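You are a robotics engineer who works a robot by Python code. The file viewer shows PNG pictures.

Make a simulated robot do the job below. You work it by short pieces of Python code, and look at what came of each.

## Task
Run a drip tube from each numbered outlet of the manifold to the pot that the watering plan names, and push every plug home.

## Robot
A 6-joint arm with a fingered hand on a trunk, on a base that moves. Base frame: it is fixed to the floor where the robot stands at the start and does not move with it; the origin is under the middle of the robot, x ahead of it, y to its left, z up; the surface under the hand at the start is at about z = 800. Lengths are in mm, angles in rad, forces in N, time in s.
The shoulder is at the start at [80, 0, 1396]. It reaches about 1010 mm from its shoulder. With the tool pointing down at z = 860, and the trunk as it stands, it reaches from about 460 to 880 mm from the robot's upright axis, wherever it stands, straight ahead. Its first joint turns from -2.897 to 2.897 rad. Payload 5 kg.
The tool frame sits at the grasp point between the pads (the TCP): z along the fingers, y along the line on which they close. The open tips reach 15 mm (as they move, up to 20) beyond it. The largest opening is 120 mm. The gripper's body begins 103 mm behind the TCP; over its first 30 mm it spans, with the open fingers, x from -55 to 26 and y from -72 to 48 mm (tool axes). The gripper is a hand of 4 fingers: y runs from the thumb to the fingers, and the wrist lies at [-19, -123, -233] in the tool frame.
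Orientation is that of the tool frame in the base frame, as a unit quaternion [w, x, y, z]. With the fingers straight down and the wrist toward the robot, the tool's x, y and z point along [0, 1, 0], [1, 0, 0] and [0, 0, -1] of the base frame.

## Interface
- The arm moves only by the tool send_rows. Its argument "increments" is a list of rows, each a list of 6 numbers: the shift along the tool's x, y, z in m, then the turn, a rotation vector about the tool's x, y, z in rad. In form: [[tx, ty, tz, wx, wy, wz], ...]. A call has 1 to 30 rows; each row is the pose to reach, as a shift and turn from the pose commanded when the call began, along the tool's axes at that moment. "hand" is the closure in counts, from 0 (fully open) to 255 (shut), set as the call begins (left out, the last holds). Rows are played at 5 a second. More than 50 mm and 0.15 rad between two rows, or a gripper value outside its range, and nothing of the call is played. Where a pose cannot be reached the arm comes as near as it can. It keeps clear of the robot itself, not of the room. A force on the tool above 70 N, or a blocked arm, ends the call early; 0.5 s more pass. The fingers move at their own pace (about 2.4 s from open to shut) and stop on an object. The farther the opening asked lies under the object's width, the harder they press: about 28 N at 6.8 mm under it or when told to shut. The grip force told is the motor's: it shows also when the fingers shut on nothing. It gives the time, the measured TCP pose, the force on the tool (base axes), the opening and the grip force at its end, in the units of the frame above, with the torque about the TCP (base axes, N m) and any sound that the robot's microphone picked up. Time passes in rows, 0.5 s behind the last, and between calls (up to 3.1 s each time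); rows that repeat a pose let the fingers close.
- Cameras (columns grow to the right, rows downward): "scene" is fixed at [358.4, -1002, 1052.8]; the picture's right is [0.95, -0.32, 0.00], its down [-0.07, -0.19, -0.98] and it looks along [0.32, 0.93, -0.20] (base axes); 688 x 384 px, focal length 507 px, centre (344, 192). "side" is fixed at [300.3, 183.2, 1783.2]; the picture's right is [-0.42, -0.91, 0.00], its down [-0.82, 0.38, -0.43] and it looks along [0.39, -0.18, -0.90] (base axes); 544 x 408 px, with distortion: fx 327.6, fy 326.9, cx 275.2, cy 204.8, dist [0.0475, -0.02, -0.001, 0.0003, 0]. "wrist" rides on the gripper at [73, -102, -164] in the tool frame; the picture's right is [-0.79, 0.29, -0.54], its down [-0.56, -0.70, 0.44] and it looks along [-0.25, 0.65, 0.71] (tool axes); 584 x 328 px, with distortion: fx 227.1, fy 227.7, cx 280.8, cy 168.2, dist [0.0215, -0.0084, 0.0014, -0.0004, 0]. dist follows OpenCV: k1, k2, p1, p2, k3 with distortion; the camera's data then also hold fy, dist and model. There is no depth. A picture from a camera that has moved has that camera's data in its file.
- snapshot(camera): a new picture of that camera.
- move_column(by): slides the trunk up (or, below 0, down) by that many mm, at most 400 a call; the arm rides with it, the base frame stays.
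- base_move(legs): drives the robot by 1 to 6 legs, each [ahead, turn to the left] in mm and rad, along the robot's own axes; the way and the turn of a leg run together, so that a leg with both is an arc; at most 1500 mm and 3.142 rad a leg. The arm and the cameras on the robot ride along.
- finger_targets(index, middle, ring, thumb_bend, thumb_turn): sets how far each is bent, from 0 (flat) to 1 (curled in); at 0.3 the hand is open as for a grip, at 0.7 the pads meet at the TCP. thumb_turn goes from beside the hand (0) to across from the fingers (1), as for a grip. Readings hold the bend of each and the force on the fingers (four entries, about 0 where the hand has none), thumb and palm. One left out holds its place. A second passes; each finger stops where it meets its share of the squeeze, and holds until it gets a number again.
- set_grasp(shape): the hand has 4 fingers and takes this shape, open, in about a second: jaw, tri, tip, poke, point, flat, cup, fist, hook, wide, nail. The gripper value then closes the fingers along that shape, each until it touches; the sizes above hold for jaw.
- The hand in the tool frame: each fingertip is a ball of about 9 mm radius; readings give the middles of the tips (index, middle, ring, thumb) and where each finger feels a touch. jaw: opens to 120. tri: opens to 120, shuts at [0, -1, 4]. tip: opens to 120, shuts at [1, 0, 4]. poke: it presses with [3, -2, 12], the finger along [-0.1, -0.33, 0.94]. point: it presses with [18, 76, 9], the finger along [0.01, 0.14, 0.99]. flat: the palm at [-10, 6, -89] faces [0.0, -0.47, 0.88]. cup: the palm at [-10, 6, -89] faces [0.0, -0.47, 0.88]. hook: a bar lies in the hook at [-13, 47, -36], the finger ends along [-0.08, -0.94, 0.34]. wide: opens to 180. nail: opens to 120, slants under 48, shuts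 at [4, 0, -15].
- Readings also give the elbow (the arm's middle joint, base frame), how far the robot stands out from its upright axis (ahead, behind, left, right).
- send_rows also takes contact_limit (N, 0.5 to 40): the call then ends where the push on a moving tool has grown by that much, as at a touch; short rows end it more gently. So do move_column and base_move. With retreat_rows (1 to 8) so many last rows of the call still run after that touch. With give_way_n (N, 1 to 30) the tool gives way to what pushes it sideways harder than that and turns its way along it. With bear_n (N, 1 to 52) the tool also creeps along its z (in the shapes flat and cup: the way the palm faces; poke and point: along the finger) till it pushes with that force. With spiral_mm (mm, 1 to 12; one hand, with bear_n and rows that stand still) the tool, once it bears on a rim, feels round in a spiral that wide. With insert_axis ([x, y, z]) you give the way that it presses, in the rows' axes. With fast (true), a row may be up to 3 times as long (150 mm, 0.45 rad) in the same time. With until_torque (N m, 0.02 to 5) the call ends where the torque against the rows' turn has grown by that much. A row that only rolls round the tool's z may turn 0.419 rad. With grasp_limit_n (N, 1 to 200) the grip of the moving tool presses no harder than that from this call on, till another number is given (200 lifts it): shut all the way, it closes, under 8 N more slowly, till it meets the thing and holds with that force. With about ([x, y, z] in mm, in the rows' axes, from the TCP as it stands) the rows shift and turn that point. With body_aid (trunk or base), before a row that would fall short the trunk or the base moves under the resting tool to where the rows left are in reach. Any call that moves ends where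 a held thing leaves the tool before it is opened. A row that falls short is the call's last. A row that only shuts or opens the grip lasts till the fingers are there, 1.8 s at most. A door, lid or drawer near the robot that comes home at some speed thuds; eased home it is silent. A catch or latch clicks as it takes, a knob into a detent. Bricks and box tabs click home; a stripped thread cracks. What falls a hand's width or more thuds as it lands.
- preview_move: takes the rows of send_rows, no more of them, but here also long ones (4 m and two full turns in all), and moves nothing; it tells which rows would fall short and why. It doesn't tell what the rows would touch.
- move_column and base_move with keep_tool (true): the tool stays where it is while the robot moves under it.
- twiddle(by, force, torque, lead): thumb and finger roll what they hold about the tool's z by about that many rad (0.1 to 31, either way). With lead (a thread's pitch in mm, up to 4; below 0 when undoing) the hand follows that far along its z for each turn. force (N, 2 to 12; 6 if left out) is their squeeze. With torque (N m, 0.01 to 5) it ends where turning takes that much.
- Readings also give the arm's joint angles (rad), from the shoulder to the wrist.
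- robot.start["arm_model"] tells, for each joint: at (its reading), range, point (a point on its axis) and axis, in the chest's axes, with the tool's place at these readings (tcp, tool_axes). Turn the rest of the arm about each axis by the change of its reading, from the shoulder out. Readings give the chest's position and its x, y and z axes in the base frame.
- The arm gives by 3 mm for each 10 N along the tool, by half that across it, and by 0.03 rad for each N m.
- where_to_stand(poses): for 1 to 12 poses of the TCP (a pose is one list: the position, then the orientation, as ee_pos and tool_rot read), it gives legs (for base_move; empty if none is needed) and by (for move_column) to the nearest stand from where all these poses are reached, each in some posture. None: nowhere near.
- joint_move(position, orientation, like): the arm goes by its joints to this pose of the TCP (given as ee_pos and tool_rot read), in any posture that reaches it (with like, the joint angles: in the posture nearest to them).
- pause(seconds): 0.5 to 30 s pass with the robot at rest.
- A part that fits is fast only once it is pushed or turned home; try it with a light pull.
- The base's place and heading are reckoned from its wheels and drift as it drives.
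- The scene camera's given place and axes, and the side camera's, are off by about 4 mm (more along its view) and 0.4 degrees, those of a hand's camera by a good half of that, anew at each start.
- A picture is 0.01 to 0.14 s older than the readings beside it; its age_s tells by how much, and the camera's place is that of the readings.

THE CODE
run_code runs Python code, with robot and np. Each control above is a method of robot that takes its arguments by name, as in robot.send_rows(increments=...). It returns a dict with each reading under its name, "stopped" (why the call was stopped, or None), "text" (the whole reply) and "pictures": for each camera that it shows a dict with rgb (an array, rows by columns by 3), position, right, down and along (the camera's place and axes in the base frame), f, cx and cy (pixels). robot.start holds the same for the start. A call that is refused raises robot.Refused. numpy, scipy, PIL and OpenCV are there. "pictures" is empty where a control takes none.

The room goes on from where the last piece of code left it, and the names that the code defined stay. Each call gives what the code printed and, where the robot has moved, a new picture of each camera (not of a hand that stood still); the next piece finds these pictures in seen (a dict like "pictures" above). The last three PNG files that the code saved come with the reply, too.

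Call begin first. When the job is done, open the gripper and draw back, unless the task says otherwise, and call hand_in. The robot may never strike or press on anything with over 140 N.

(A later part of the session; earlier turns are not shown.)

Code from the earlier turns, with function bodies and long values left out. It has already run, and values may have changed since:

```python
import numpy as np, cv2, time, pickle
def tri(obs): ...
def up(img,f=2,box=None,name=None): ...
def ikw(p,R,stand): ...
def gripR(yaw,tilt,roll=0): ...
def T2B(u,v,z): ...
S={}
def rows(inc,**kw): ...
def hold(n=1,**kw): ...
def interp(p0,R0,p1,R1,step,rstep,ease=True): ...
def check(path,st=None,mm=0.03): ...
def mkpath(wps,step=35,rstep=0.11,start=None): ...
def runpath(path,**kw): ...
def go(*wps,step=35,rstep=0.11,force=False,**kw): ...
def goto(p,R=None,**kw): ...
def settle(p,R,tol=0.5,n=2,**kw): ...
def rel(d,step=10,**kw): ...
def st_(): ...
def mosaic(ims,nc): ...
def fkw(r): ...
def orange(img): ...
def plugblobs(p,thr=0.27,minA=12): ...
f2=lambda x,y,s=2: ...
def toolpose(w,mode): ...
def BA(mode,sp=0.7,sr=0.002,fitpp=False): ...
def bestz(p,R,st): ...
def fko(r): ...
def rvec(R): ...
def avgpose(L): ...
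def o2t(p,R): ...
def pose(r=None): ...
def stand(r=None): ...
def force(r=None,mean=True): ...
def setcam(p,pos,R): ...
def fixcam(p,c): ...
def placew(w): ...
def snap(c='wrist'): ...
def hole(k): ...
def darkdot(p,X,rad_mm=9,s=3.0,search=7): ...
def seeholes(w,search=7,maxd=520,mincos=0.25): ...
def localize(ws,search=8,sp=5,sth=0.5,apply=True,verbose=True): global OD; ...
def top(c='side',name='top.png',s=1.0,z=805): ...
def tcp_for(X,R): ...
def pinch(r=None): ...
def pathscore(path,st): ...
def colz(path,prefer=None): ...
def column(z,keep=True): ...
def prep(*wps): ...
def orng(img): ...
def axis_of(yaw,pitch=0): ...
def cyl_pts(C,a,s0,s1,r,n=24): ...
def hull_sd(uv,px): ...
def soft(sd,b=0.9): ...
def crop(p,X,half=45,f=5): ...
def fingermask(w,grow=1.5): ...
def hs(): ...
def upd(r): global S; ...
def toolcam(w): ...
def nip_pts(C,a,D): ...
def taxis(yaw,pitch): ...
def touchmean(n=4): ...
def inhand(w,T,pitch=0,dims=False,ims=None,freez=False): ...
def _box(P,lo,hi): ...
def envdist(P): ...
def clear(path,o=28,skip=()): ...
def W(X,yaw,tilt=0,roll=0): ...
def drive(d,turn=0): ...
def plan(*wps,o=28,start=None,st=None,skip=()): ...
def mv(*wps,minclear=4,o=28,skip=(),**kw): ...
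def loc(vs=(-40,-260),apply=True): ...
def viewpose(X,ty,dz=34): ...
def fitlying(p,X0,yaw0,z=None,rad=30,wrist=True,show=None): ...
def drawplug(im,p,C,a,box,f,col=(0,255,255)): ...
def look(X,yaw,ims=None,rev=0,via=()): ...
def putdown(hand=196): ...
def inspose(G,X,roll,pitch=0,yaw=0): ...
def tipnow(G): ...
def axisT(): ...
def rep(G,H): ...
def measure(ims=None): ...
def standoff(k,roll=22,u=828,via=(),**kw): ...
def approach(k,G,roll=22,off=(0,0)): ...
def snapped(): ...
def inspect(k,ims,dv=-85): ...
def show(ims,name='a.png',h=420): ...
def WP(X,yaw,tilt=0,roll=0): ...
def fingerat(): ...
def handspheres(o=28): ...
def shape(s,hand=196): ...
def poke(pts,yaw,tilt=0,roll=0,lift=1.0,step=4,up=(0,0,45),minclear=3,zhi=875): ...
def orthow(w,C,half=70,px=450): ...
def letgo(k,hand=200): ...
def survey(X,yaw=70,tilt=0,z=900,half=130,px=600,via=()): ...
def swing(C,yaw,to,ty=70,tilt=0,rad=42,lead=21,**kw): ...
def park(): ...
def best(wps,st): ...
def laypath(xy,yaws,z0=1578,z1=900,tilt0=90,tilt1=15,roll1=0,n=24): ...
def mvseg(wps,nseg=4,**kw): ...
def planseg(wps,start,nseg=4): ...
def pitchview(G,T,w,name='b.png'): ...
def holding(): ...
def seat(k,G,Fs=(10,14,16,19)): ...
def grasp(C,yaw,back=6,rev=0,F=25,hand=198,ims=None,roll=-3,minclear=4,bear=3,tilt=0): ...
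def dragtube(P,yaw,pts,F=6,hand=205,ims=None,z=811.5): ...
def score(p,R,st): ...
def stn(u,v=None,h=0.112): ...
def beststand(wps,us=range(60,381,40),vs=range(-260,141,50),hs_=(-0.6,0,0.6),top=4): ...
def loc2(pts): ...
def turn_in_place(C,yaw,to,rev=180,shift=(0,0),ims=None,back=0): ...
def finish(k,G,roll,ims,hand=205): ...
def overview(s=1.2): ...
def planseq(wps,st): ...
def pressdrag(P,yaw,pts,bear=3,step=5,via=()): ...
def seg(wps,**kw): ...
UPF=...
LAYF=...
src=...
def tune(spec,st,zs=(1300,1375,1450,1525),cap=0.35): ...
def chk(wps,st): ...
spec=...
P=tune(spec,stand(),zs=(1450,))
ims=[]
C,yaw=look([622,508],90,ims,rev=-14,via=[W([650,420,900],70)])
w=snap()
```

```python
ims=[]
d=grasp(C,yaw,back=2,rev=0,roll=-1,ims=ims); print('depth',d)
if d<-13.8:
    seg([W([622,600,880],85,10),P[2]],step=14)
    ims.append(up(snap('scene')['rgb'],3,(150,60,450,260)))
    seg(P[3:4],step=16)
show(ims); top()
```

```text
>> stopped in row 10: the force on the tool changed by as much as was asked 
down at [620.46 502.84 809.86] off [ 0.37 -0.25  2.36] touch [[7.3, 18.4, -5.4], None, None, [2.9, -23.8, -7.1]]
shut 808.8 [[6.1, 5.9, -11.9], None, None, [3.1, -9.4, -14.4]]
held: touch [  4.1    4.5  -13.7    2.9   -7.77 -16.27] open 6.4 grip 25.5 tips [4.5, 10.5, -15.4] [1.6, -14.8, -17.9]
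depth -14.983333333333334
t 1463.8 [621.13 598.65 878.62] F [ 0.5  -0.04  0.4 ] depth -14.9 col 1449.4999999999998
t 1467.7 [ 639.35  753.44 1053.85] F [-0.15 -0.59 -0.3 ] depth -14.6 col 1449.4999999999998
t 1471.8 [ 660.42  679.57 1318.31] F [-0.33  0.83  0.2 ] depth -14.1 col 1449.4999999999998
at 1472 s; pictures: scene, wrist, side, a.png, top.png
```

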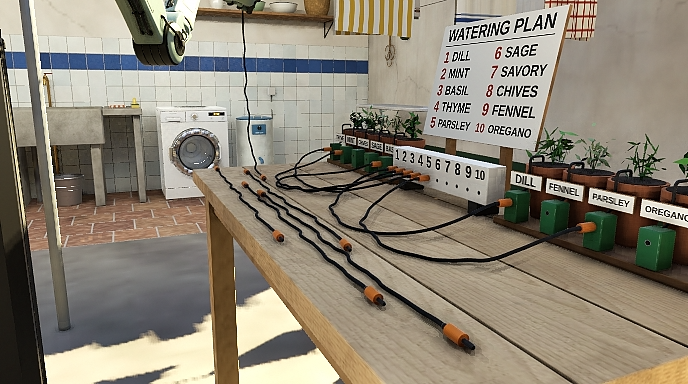

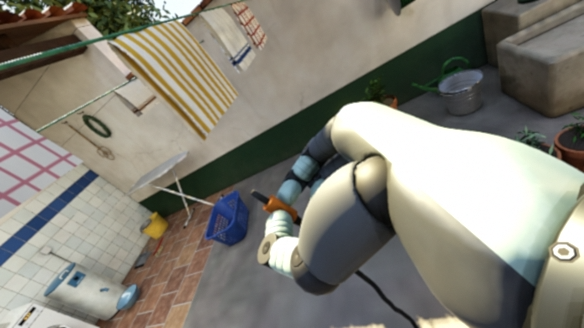

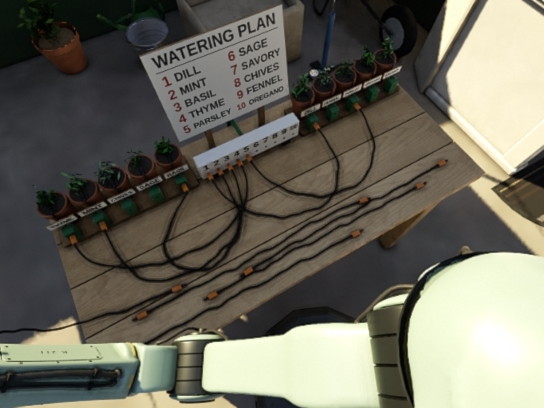

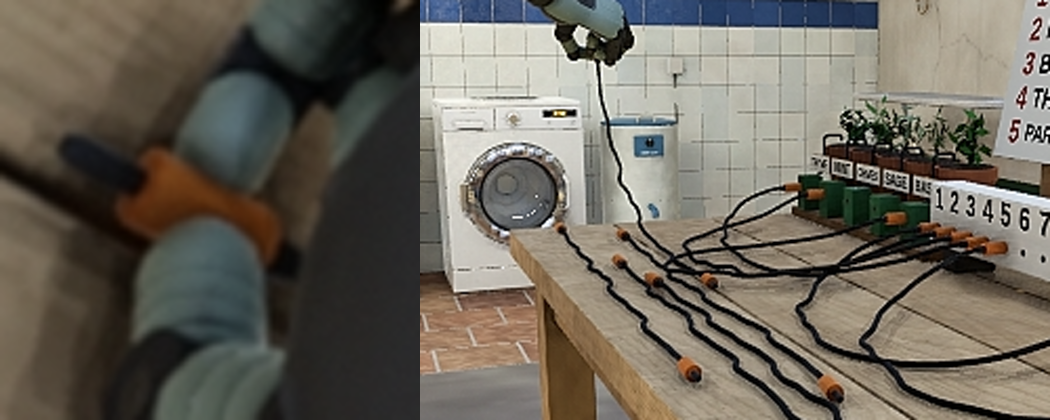

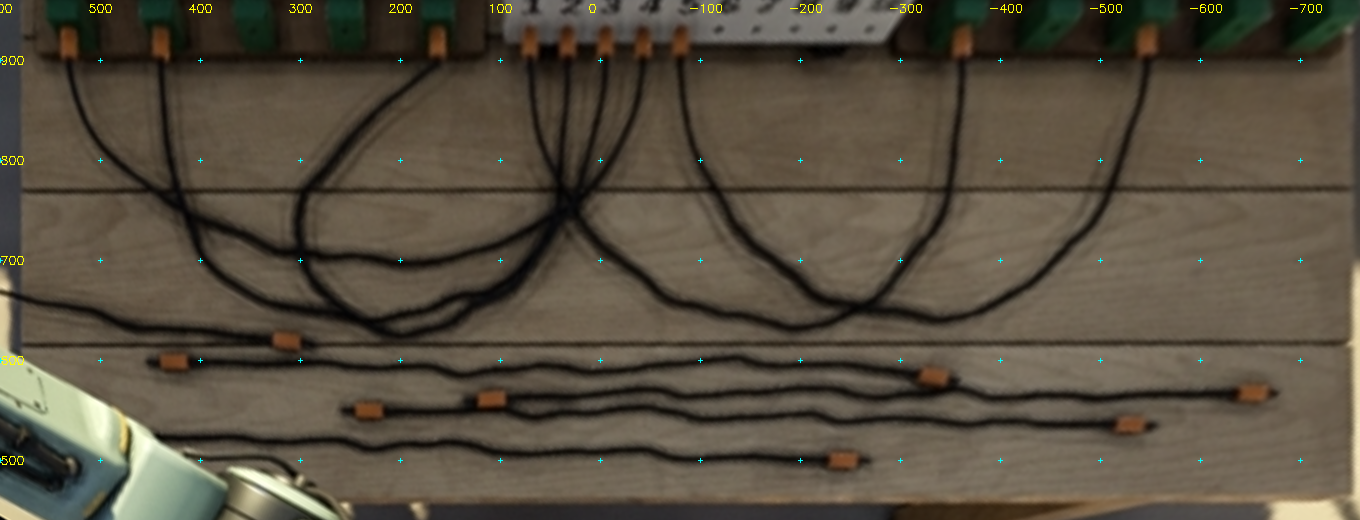

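```python
seg([W([690,470,1540],88,85),W([700,320,1650],92,88)],step=22)
ims=[up(snap('scene')['rgb'],3,(200,60,500,260))]
seg(P[5:8],step=22); hold(4)
s1=snap('scene'); ims.append(up(s1['rgb'],3,(270,100,570,300))); show(ims,h=500)
```

```text
t 1475.7 [ 688.49  472.42 1541.9 ] F [-0.2   0.02 -0.2 ] depth -13.6 col 1449.4999999999998
t 1478.2 [ 699.62  316.77 1648.15] F [ 0.5  -0.04 -0.3 ] depth -14.2 col 1449.4999999999998
t 1480.3 [ 719.49  201.42 1648.85] F [-0.74  0.67 -0.6 ] depth -14.1 col 1449.4999999999998
t 1484.2 [ 753.71 -140.06 1653.94] F [-0.82 -0.23 -0.7 ] depth -14.5 col 1449.4999999999998
t 1486.3 [ 820.42 -271.95 1637.1 ] F [-0.07  0.31 -1.3 ] depth -14.0 col 1450.3999999999999
at 1488 s; pictures: scene, wrist, side, a.png
```

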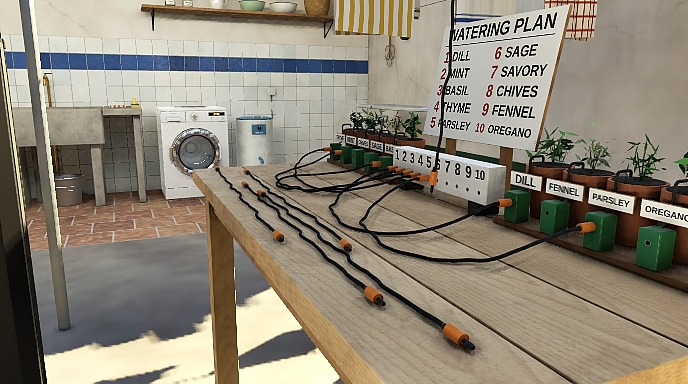

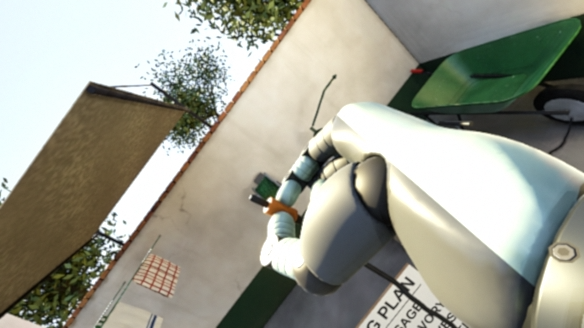

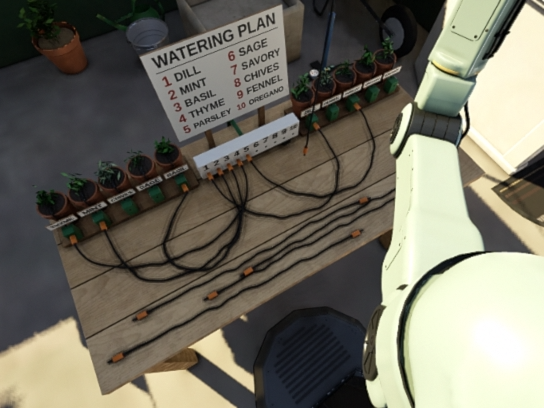

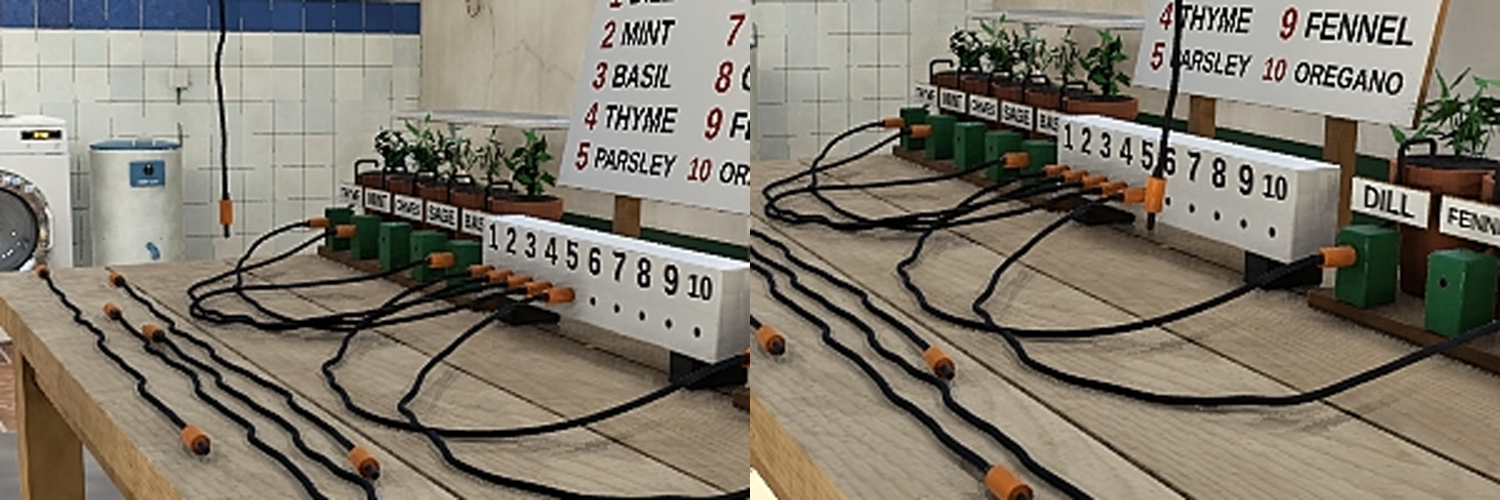

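```python
print(tri([(s1,(433.5,180)),(snap('side'),(306,152))]))
L=[W([835,-275,1586],45,88),W([789,-229,1571],45,85),W([718,-158,1536],57,80),W([670,-60,1470],86,85),P[12],W([710,320,1130],52,40),W([790,390,1000],35,22),W([818,365,900],17,12),W([812,345,830],15,0)]
print(chk([pose()]+L,stand()), clear(mkpath(L),o=14))
seg(L[:4],step=22); ims=[up(snap('scene')['rgb'],3,(270,100,570,300))]
seg(L[4:],step=22); putdown(); top(); show(ims)
```

```text
(array([ 801.94, -239.05,  878.65]), [1.77, 1.0])
1550/0.62 | 1500/0.51 | 1475/0.34 | 1475/0.34 | 1500/0.32 | 1475/0.14 | 1425/0.31 | 1425/0.30 | 1325/0.13 (62.9, 'blockCHIVES', 'sphere9', 'at 42/42')
t 1492.6 [ 834.86 -274.28 1587.85] F [ 0.67 -0.36 -0.1 ] depth -13.7 col 1450.4999999999998
t 1494.0 [ 788.05 -229.18 1570.53] F [ 0.88  0.82 -0.2 ] depth -13.1 col 1450.4999999999998
t 1495.6 [ 716.18 -155.7  1532.37] F [ 0.09 -0.11  0.3 ] depth -13.8 col 1450.4999999999998
t 1497.4 [ 672.69  -61.12 1474.39] F [0.55 0.55 0.6 ] depth -13.9 col 1450.4999999999998
t 1500.8 [ 690.31  149.87 1290.79] F [ 0.39 -0.14 -0.3 ] depth -13.2 col 1450.4999999999998
t 1505.1 [ 708.56  317.35 1129.05] F [ 0.14  0.39 -0.6 ] depth -11.8 col 1471.7999999999997
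t 1507.8 [ 790.83  391.68 1000.47] F [-0.21 -0.08  0.2 ] depth -11.6 col 1471.7999999999997
t 1510.8 [818.1  366.31 899.42] F [ 0.67  0.74 -1.  ] depth -11.9 col 1427.1999999999998
t 1514.6 [811.26 344.31 830.22] F [-0.39  0.14  0.7 ] depth -10.8 col 1324.7999999999997
   >> stopped in row 7: the force on the tool changed by as much as was asked 
put down at [811.79 343.48 813.85]
at 1521 s; pictures: scene, wrist, side, top.png, a.png
```

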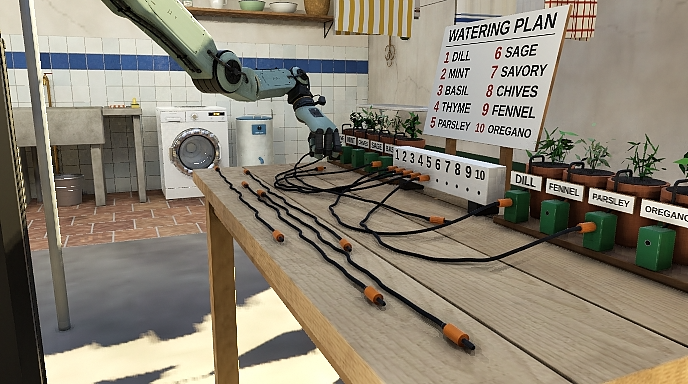

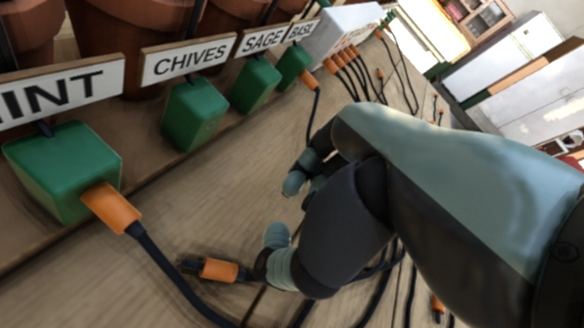

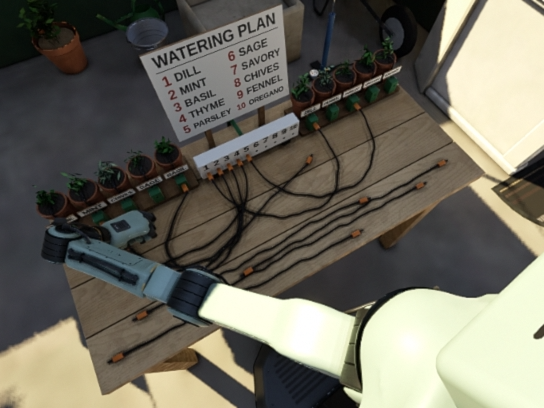

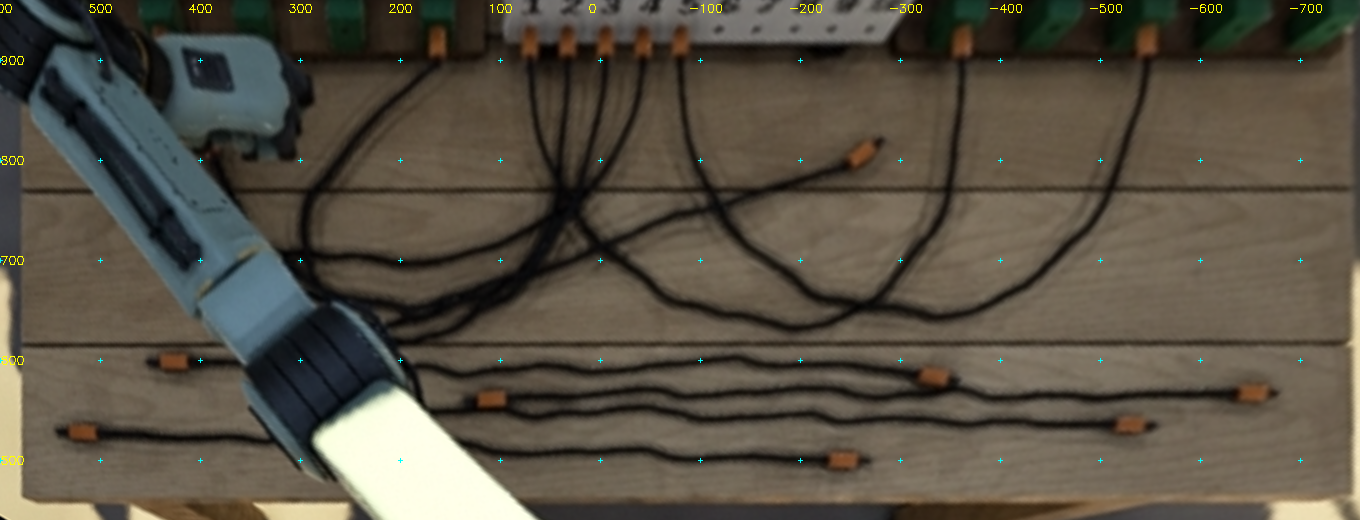

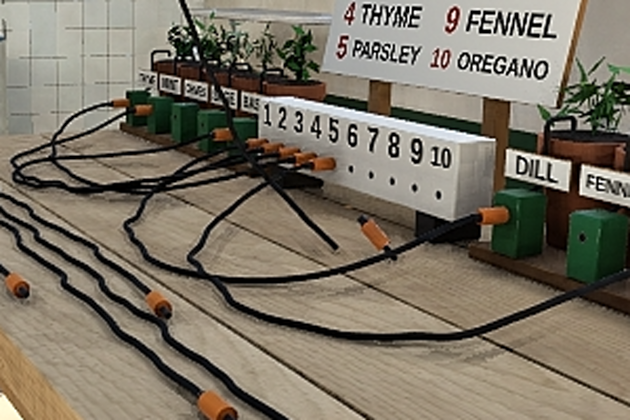

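```python
w=snap(); ims=[]; C,yaw,e=fitlying(w,[815,390],20,rad=50,show=ims); print(C,yaw,e)
w,im=survey([800,370],50,z=910); ims.append(im); C,yaw,e=fitlying(w,C,yaw,show=ims); print(C,yaw,e); show(ims,h=500)
```

```text
[810.34 405.05 807.5 ] 31.381380558000558 0.12063556649818341
[812.8 405.7 807.5] 31.67801964188456 0.10478570114204284
at 1525 s; pictures: scene, wrist, side, a.png
```

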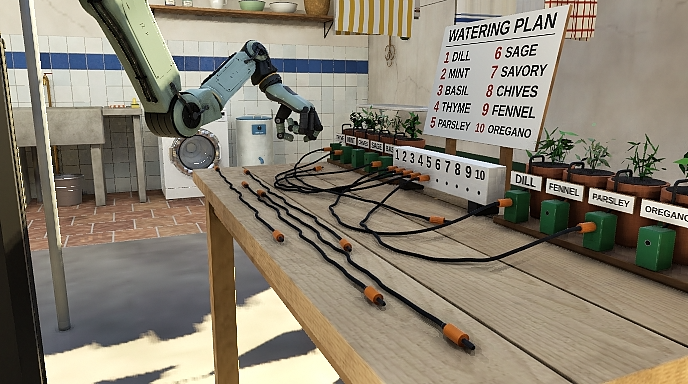

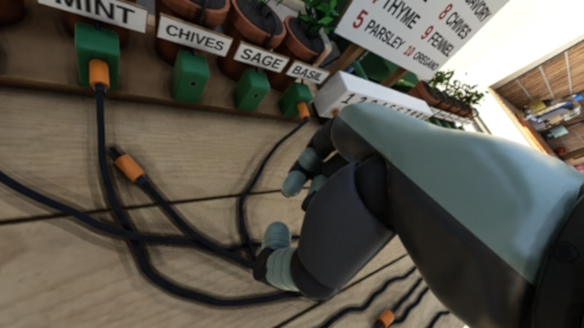

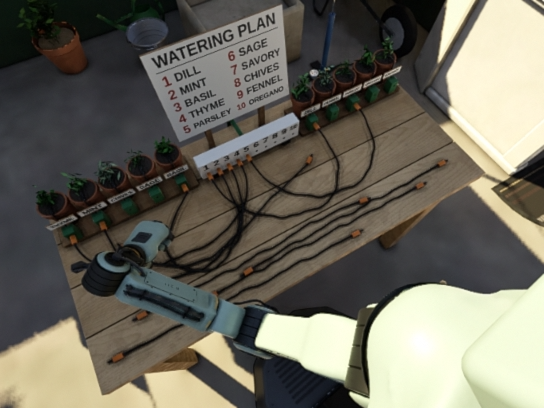

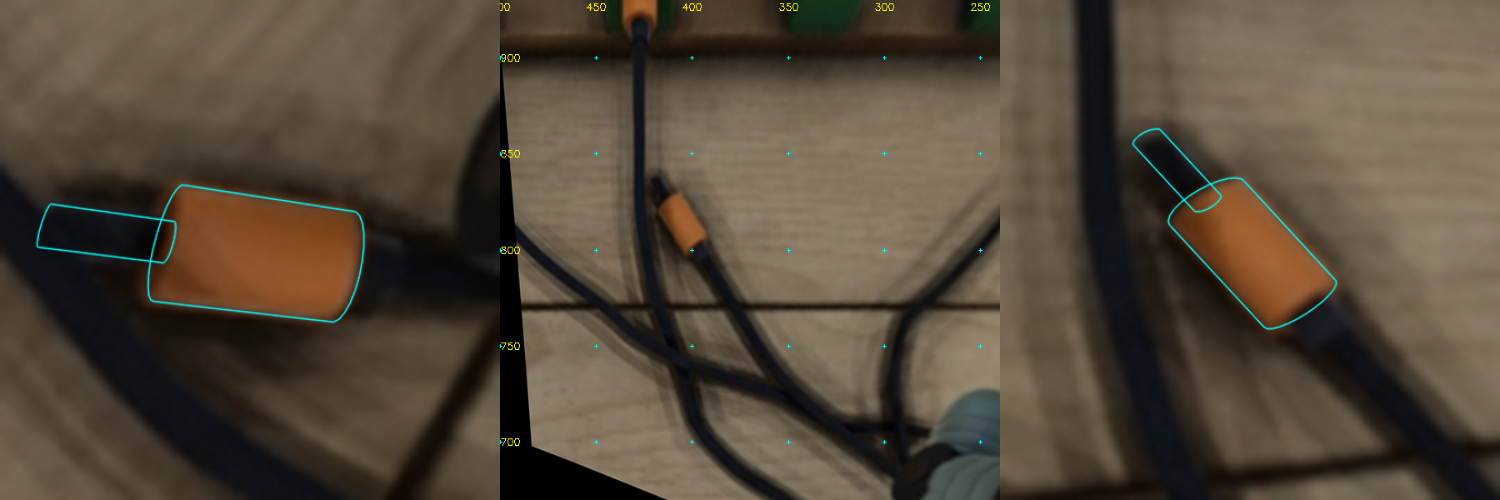

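```python
pressdrag([780,385],38,[(772,328,38)])
w,im=survey([800,350],50,z=910); ims=[im]; C,yaw,e=fitlying(w,[808,360],35,rad=50,show=ims); print(C,yaw,e); show(ims,h=500)
```

```text
>> stopped in row 10: the force on the tool changed by as much as was asked 
down [779.81 383.3  814.62] None
end [771.76 329.76 813.92] [0.14 1.59 2.2 ]
[793.03 334.25 807.5 ] -51.30689539085162 0.13816068643902724
at 1542 s; pictures: scene, wrist, side, a.png
```

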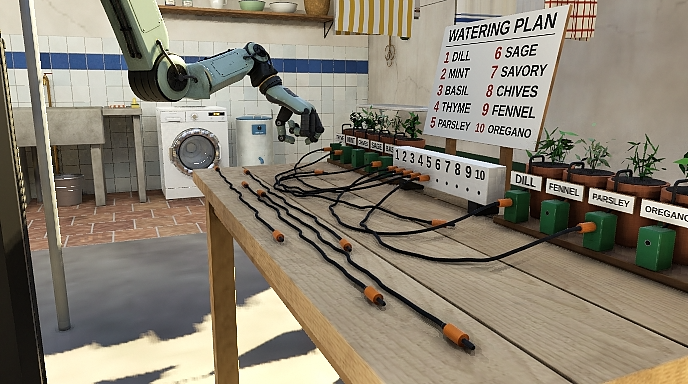

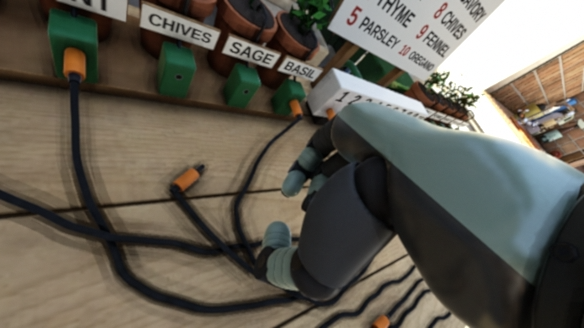

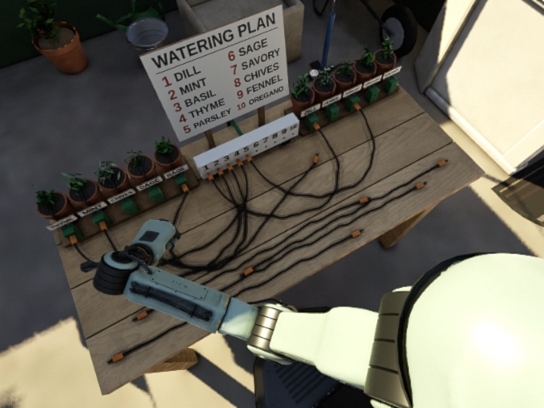

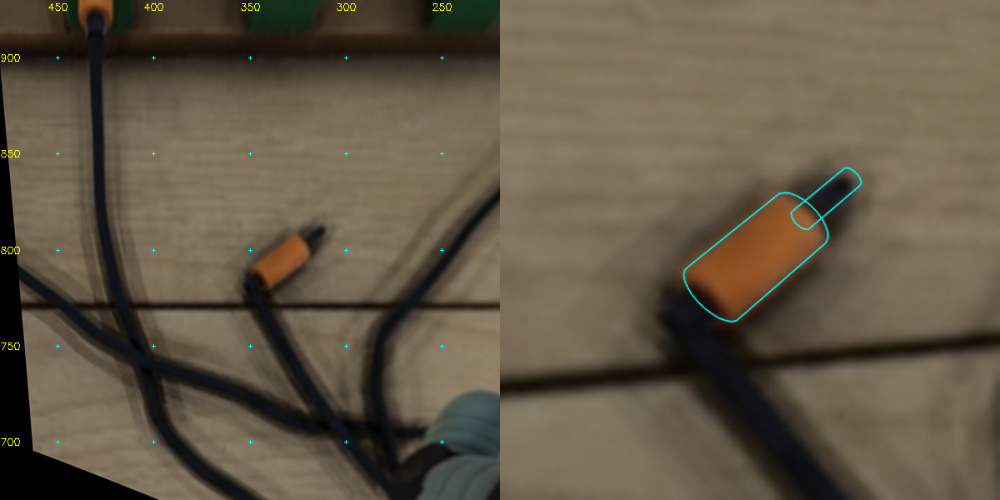

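```python
X=swing(C,yaw,22,ty=45)
w,im=survey([800,350],50,z=910); ims=[im]; C,yaw,e=fitlying(w,X,10,rad=50,show=ims); print(C,yaw,e); show(ims,h=500)
```

```text
>> stopped in row 7: the force on the tool changed by as much as was asked 
down [793.02 308.81 811.06] [[8.0, 5.5, 13.8], None, None, None]
end [822.84 355.22 811.78] [-0.35 -0.57  0.  ]
[791.47 352.71 807.5 ] -23.95709721314978 0.1472127965816601
at 1564 s; pictures: scene, wrist, side, a.png
```

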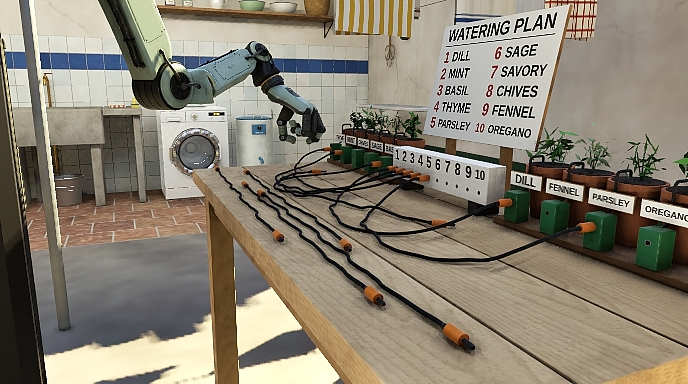

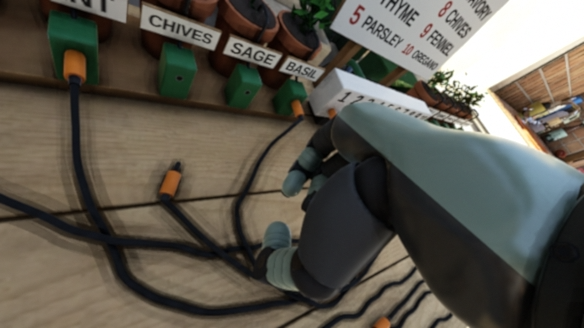

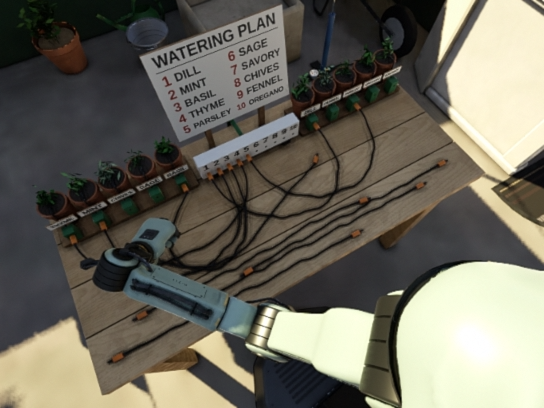

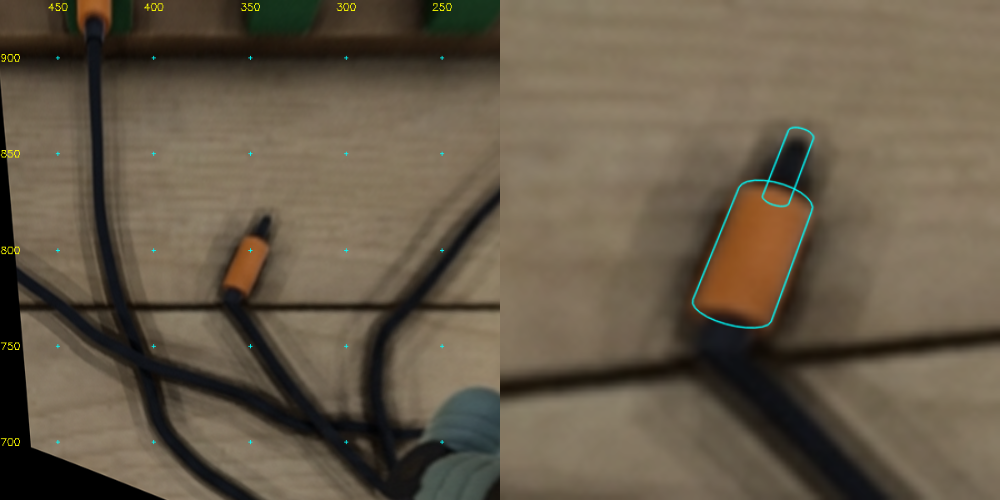

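```python
for u in (158,200,240,280):
    st=stn(u)
    print(u,'view',best([viewpose(C,5)],st),'grip',best([W([789,354,808],-10),W([789,354,840],-10)],st),'SAGE',best([W([828,251,853],0,0,22),W([885,251,853],0,0,22)],st),
      'FR',best([W([795,-270,808],-35),W([795,-270,840],-35)],st),'out6',best([W([828,-105,853],0,0,27),W([885,-105,853],0,0,27)],st))
```

```text
158 view 1400/0.14 grip 1250/-0.09 SAGE 1375/0.16 FR 1375/0.24 out6 1425/0.34
200 view 1450/0.20 grip 1325/-0.06 SAGE 1450/0.27 FR 1425/0.30 out6 1475/0.41
240 view 1475/0.17 grip 1400/-0.04 SAGE 1500/0.34 FR 1475/0.37 out6 1550/0.43
280 view 1525/0.26 grip 1425/-0.01 SAGE 1550/0.43 FR 1500/0.41 out6 1550/0.33
at 1564 s; pictures: none, as the robot has not moved
```

```python
drive(50)
print(loc2([(790,200,50)]))
w,im=survey([800,350],50,z=910); C,yaw,e=fitlying(w,C,yaw); print(C,yaw)
hg=C[:2]-19*axis_of(yaw)[:2]
pts=[hg+38*axis_of(a)[:2] for a in np.linspace(yaw-24,38,12)]
poke(pts,45,0,up=(3,-4,45),lift=0.3); shape('nail')
w,im=survey([800,350],50,z=910); ims=[im]; C,yaw,e=fitlying(w,C,20,rad=50,show=ims); print(C,yaw,e); show(ims,h=500)
```

```text
stand [ 208.27   25.34    0.12 1427.6 ] pinch [721.43 292.73 906.54]
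localize [['SAGE', 'CHIVES']] d [ 0.23  0.07 -0.07] sd [1.21 2.68 0.22] cost 0.0
[ 0.23  0.07 -0.07]
[792.11 352.14 807.5 ] -24.394932922876833
   >> stopped in row 8: the force on the tool changed by as much as was asked 
down [800.87 333.14 811.34] None
end [806.85 383.58 811.41] [0.93 0.32 1.  ]
[778.   385.64 807.5 ] 21.465756419814653 0.08675764289390021
at 1589 s; pictures: scene, wrist, side, a.png
```

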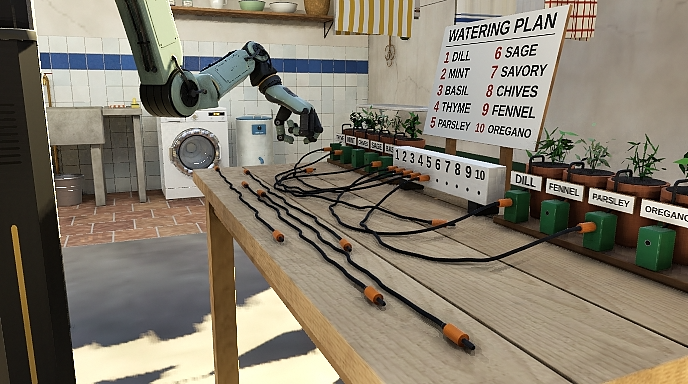

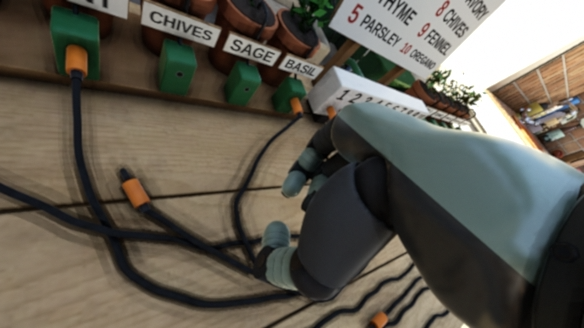

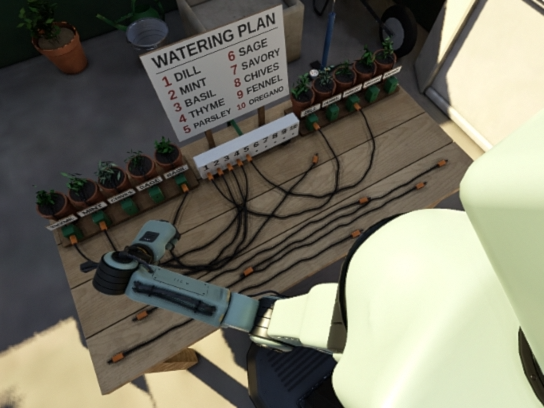

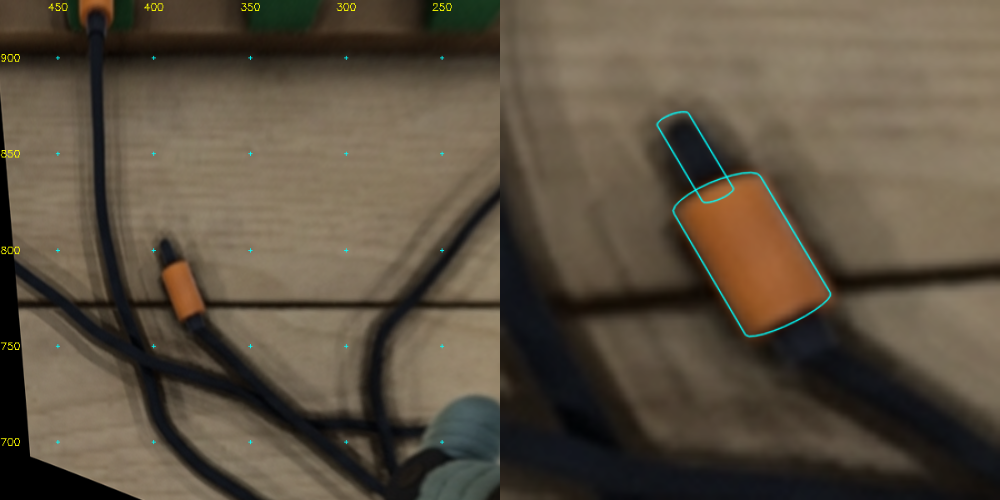

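```python
poke([(764,397),(764,420),(762,458)],50,0,up=(0,-6,45),lift=0.3); shape('nail')
w,im=survey([800,370],50,z=910); ims=[im]; C,yaw,e=fitlying(w,C,20,rad=50,show=ims); print(C,yaw,e); show(ims,h=500)
```

```text
>> stopped in row 8: the force on the tool changed by as much as was asked 
down [762.75 396.93 811.12] [[6.0, 5.1, 12.1], None, None, None]
end [763.55 455.68 811.83] [ 1.69 -2.36  3.  ]
[769.22 403.71 807.5 ] 20.08795802877478 0.09749190652646535
at 1608 s; pictures: scene, wrist, side, a.png
```

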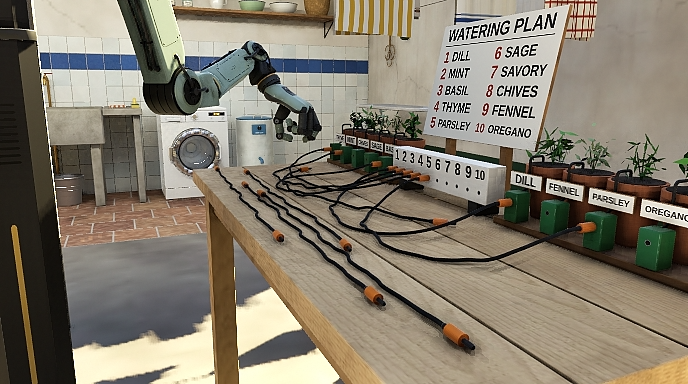

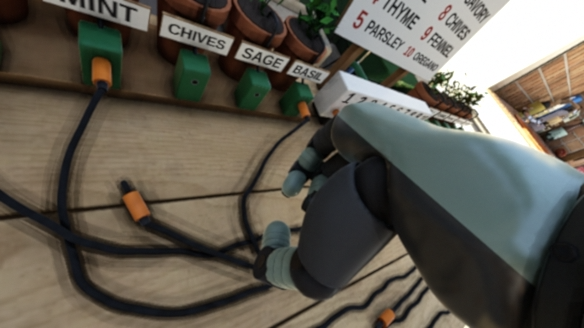

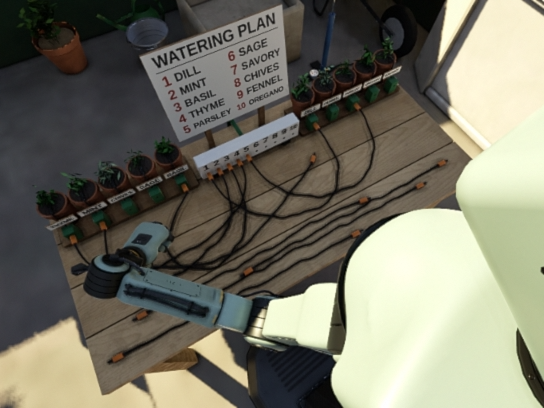

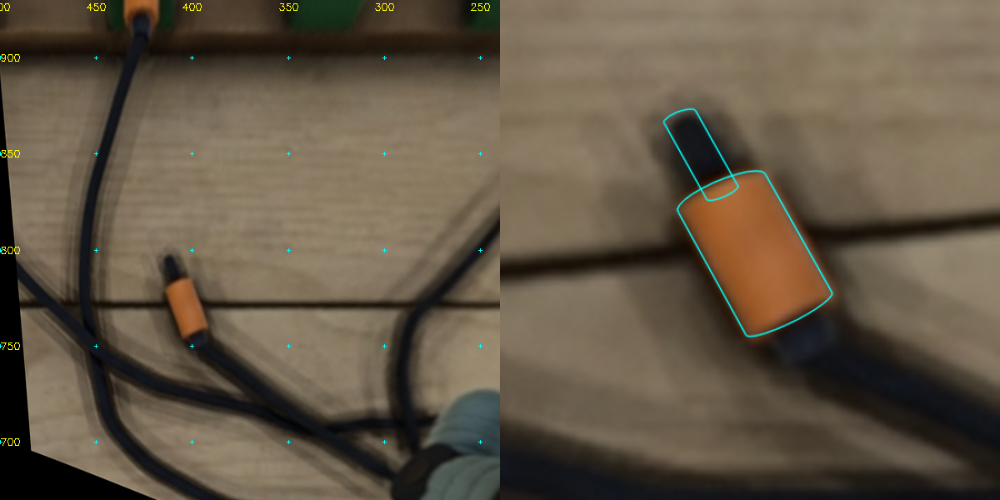

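```python
ims=[]
C,yaw=look(C,yaw,ims,rev=10)
d=grasp(C,yaw,back=3,rev=-4,roll=-1,hand=202,ims=ims); print('depth',d)
if d<-13.5:
    standoff('SAGE',22,via=[W([790,370,850],15,0,8)]); G=measure(ims)
show(ims)
```

```text
plug [768.58 402.96 807.5 ] yaw 20.1 fit 0.16
   >> stopped in row 8: the force on the tool changed by as much as was asked 
down at [765.51 402.27 812.33] off [-0.26  0.34  4.83] touch None
shut 811.6 [[2.8, 3.9, -10.9], None, None, [4.8, -8.6, -13.3]]
held: touch [ 2.23  3.5  -8.93  2.13 -8.77 -9.93] open 2.6 grip 25.2 tips [4.8, 9.3, -15.0] [2.2, -15.7, -16.5]
depth -9.433333333333334
at 1626 s; pictures: scene, wrist, side, a.png
```

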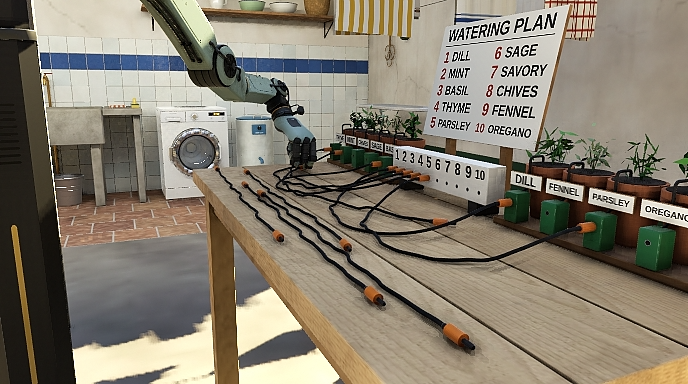

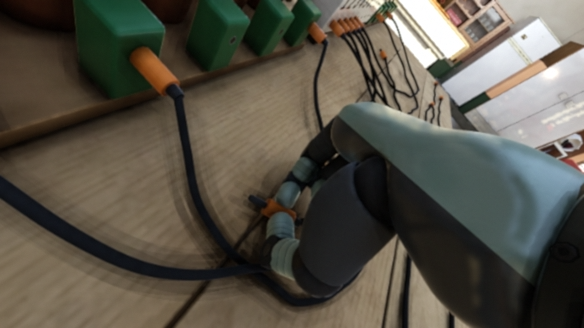

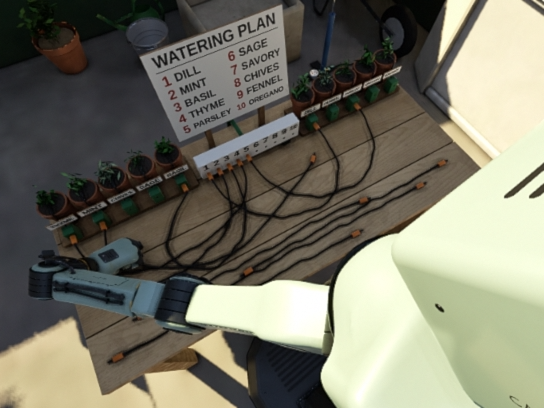

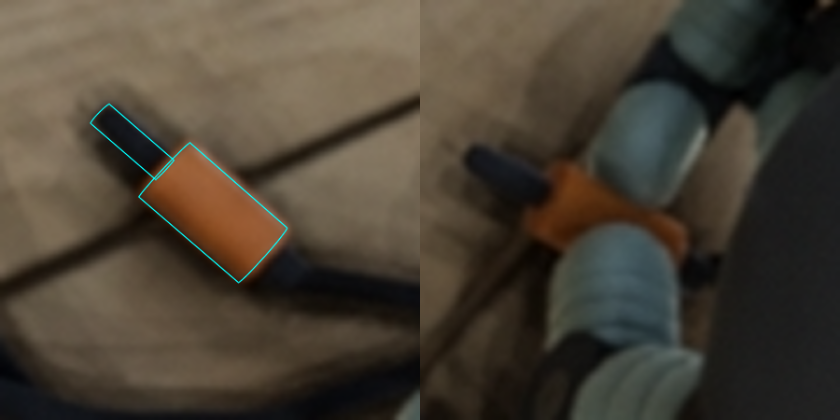

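```python
try:
    seg([W([800,370,817],20,0,-1),W([832,322,817],22,0,-1)],step=12)
    rel([0,0,-12],step=2,contact_limit=2.5); print(pinch())
    hold(2,hand=255,grasp_limit_n=5); hold(4,hand=205); hold(3,hand=196,grasp_limit_n=200); rel([0,0,35],step=7)
except RuntimeError as e:
    print(e); hold(3,hand=196,grasp_limit_n=200); rel([0,0,35],step=7)
w,im=survey([810,350],50,z=910); ims=[im]; C,yaw,e=fitlying(w,[825,345],25,rad=70,show=ims); print(C,yaw,e); show(ims,h=500)
```

```text
t 1627.2 [799.82 370.03 818.  ] F [0.41 0.06 0.3 ] depth -9.8 col 1373.1999999999998
t 1628.5 [832.84 320.67 817.41] F [-1.31 -0.08 -0.6 ] depth -9.9 col 1373.1999999999998
   >> stopped in row 4: the force on the tool changed by as much as was asked 
[832.5  323.58 811.83]
[834.02 334.7  807.5 ] 26.671874040614597 0.07966004276870668
at 1638 s; pictures: scene, wrist, side, a.png
```

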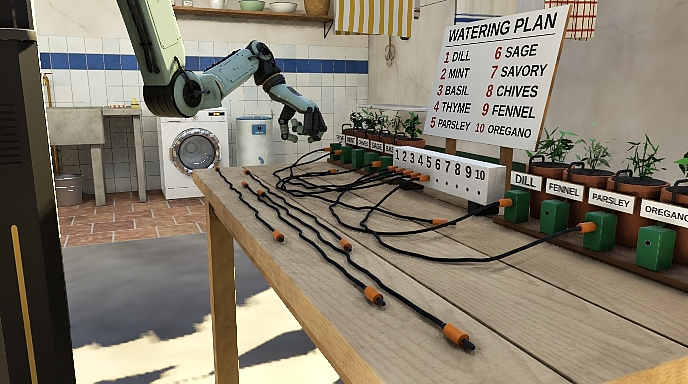

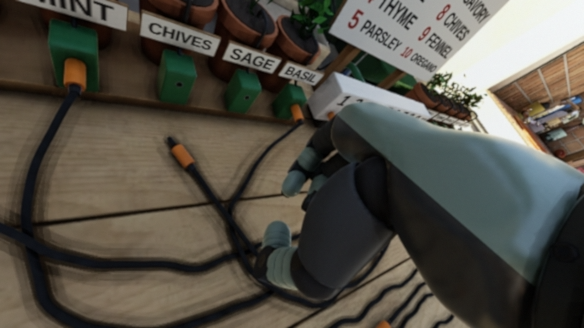

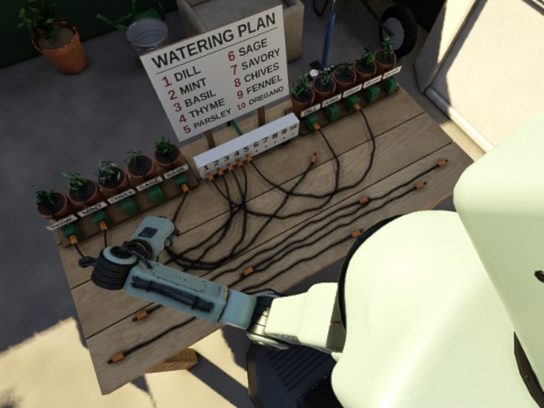

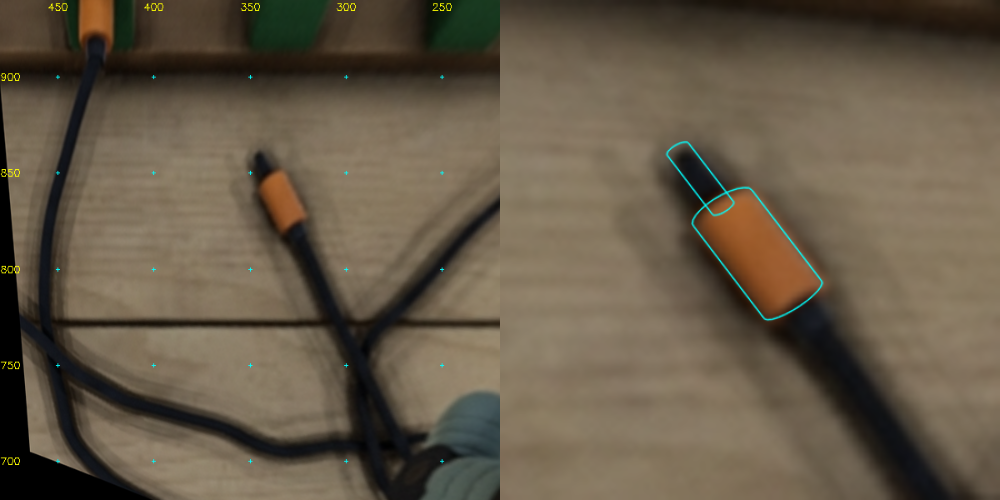

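```python
src='''
def putdown(hand=196):
    z=pinch()[2]
    if z>819: rel([0,0,819-z],step=10)
    rel([0,0,-16],step=2,contact_limit=2.5); print('put down at',pinch())
    hold(2,hand=255,grasp_limit_n=5); hold(4,hand=205); hold(3,hand=hand,grasp_limit_n=200); rel([0,0,35],step=7)
'''
open('lib20.py','w').write(src); exec(src)
ims=[]
C,yaw=look(C,yaw,ims,rev=0)
d=grasp(C,yaw,back=4,rev=0,roll=-1,ims=ims); print('depth',d)
if d<-13.5:
    standoff('SAGE',22,via=[W([825,315,852],15,0,8)]); G=measure(ims)
show(ims)
```

```text
plug [832.19 334.25 807.5 ] yaw 27.8 fit 0.13
   >> stopped in row 9: the force on the tool changed by as much as was asked 
down at [828.63 331.37 810.2 ] off [-0.02 -1.01  2.7 ] touch [[8.5, 16.9, -6.1], None, None, [3.5, -24.8, -6.1]]
shut 809.8 [[6.1, 5.3, -11.8], None, None, [3.3, -9.4, -14.3]]
held: touch [  4.87   5.37 -12.03   2.57  -7.67 -14.13] open 5.0 grip 24.7 tips [5.4, 10.4, -14.0] [2.1, -14.5, -17.4]
depth -13.083333333333332
at 1652 s; pictures: scene, wrist, side, a.png
```

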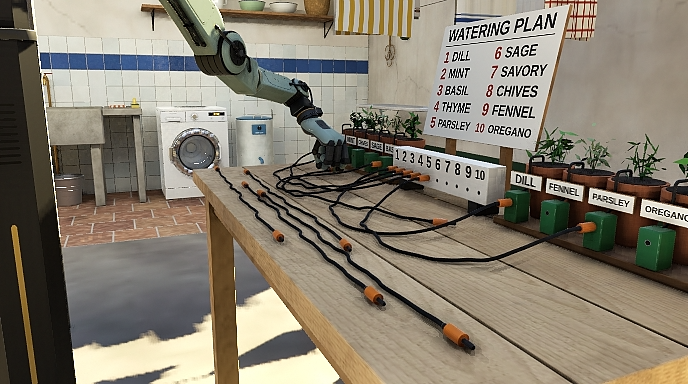

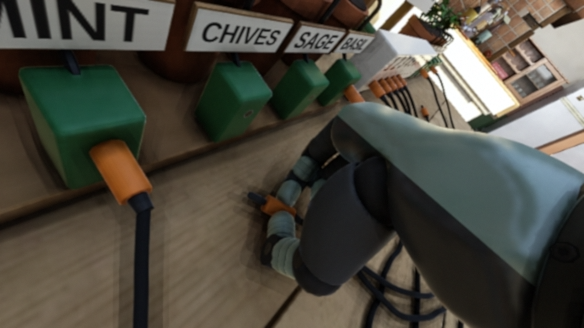

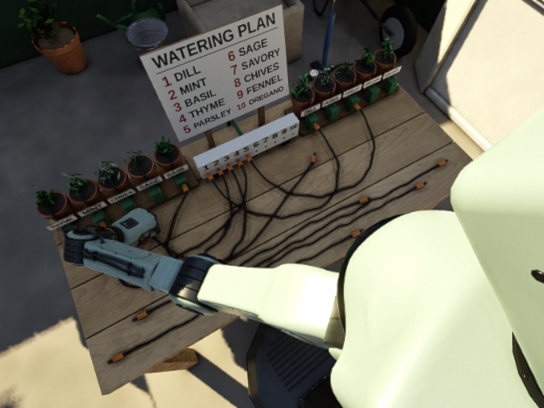

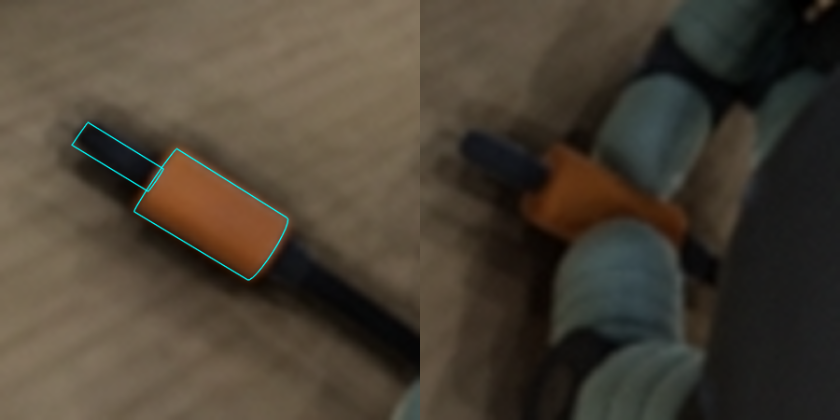

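```python
putdown(); ims=[]
C,yaw=look(C,yaw,ims,rev=0)
d=grasp(C,yaw,back=4,rev=0,roll=0,bear=3.5,ims=ims); print('depth',d)
if d<-13.5:
    standoff('SAGE',22,via=[W([825,315,852],15,0,8)]); G=measure(ims)
show(ims)
```

```text
>> stopped in row 4: the force on the tool changed by as much as was asked 
put down at [828.15 331.75 810.18]
plug [831.26 340.06 807.5 ] yaw 30.8 fit 0.14
   >> stopped in row 9: the force on the tool changed by as much as was asked 
down at [829.86 338.02 810.42] off [2.03 0.   2.92] touch [[7.8, 16.8, -5.9], None, None, None]
shut 809.5 [[6.3, 8.9, -10.9], None, None, [2.7, -9.1, -15.2]]
held: touch [  5.5    5.4  -14.     3.33  -7.9  -15.3 ] open 5.2 grip 25.0 tips [4.6, 10.4, -14.6] [3.3, -15.4, -16.3]
depth -14.650000000000002
touch [  3.59  -1.47 -13.94] fit [ 1.39 -1.17 -4.72] tip [ 33.88  -3.68 -12.74] rms 0.71
at 1676 s; pictures: scene, wrist, side, a.png
```

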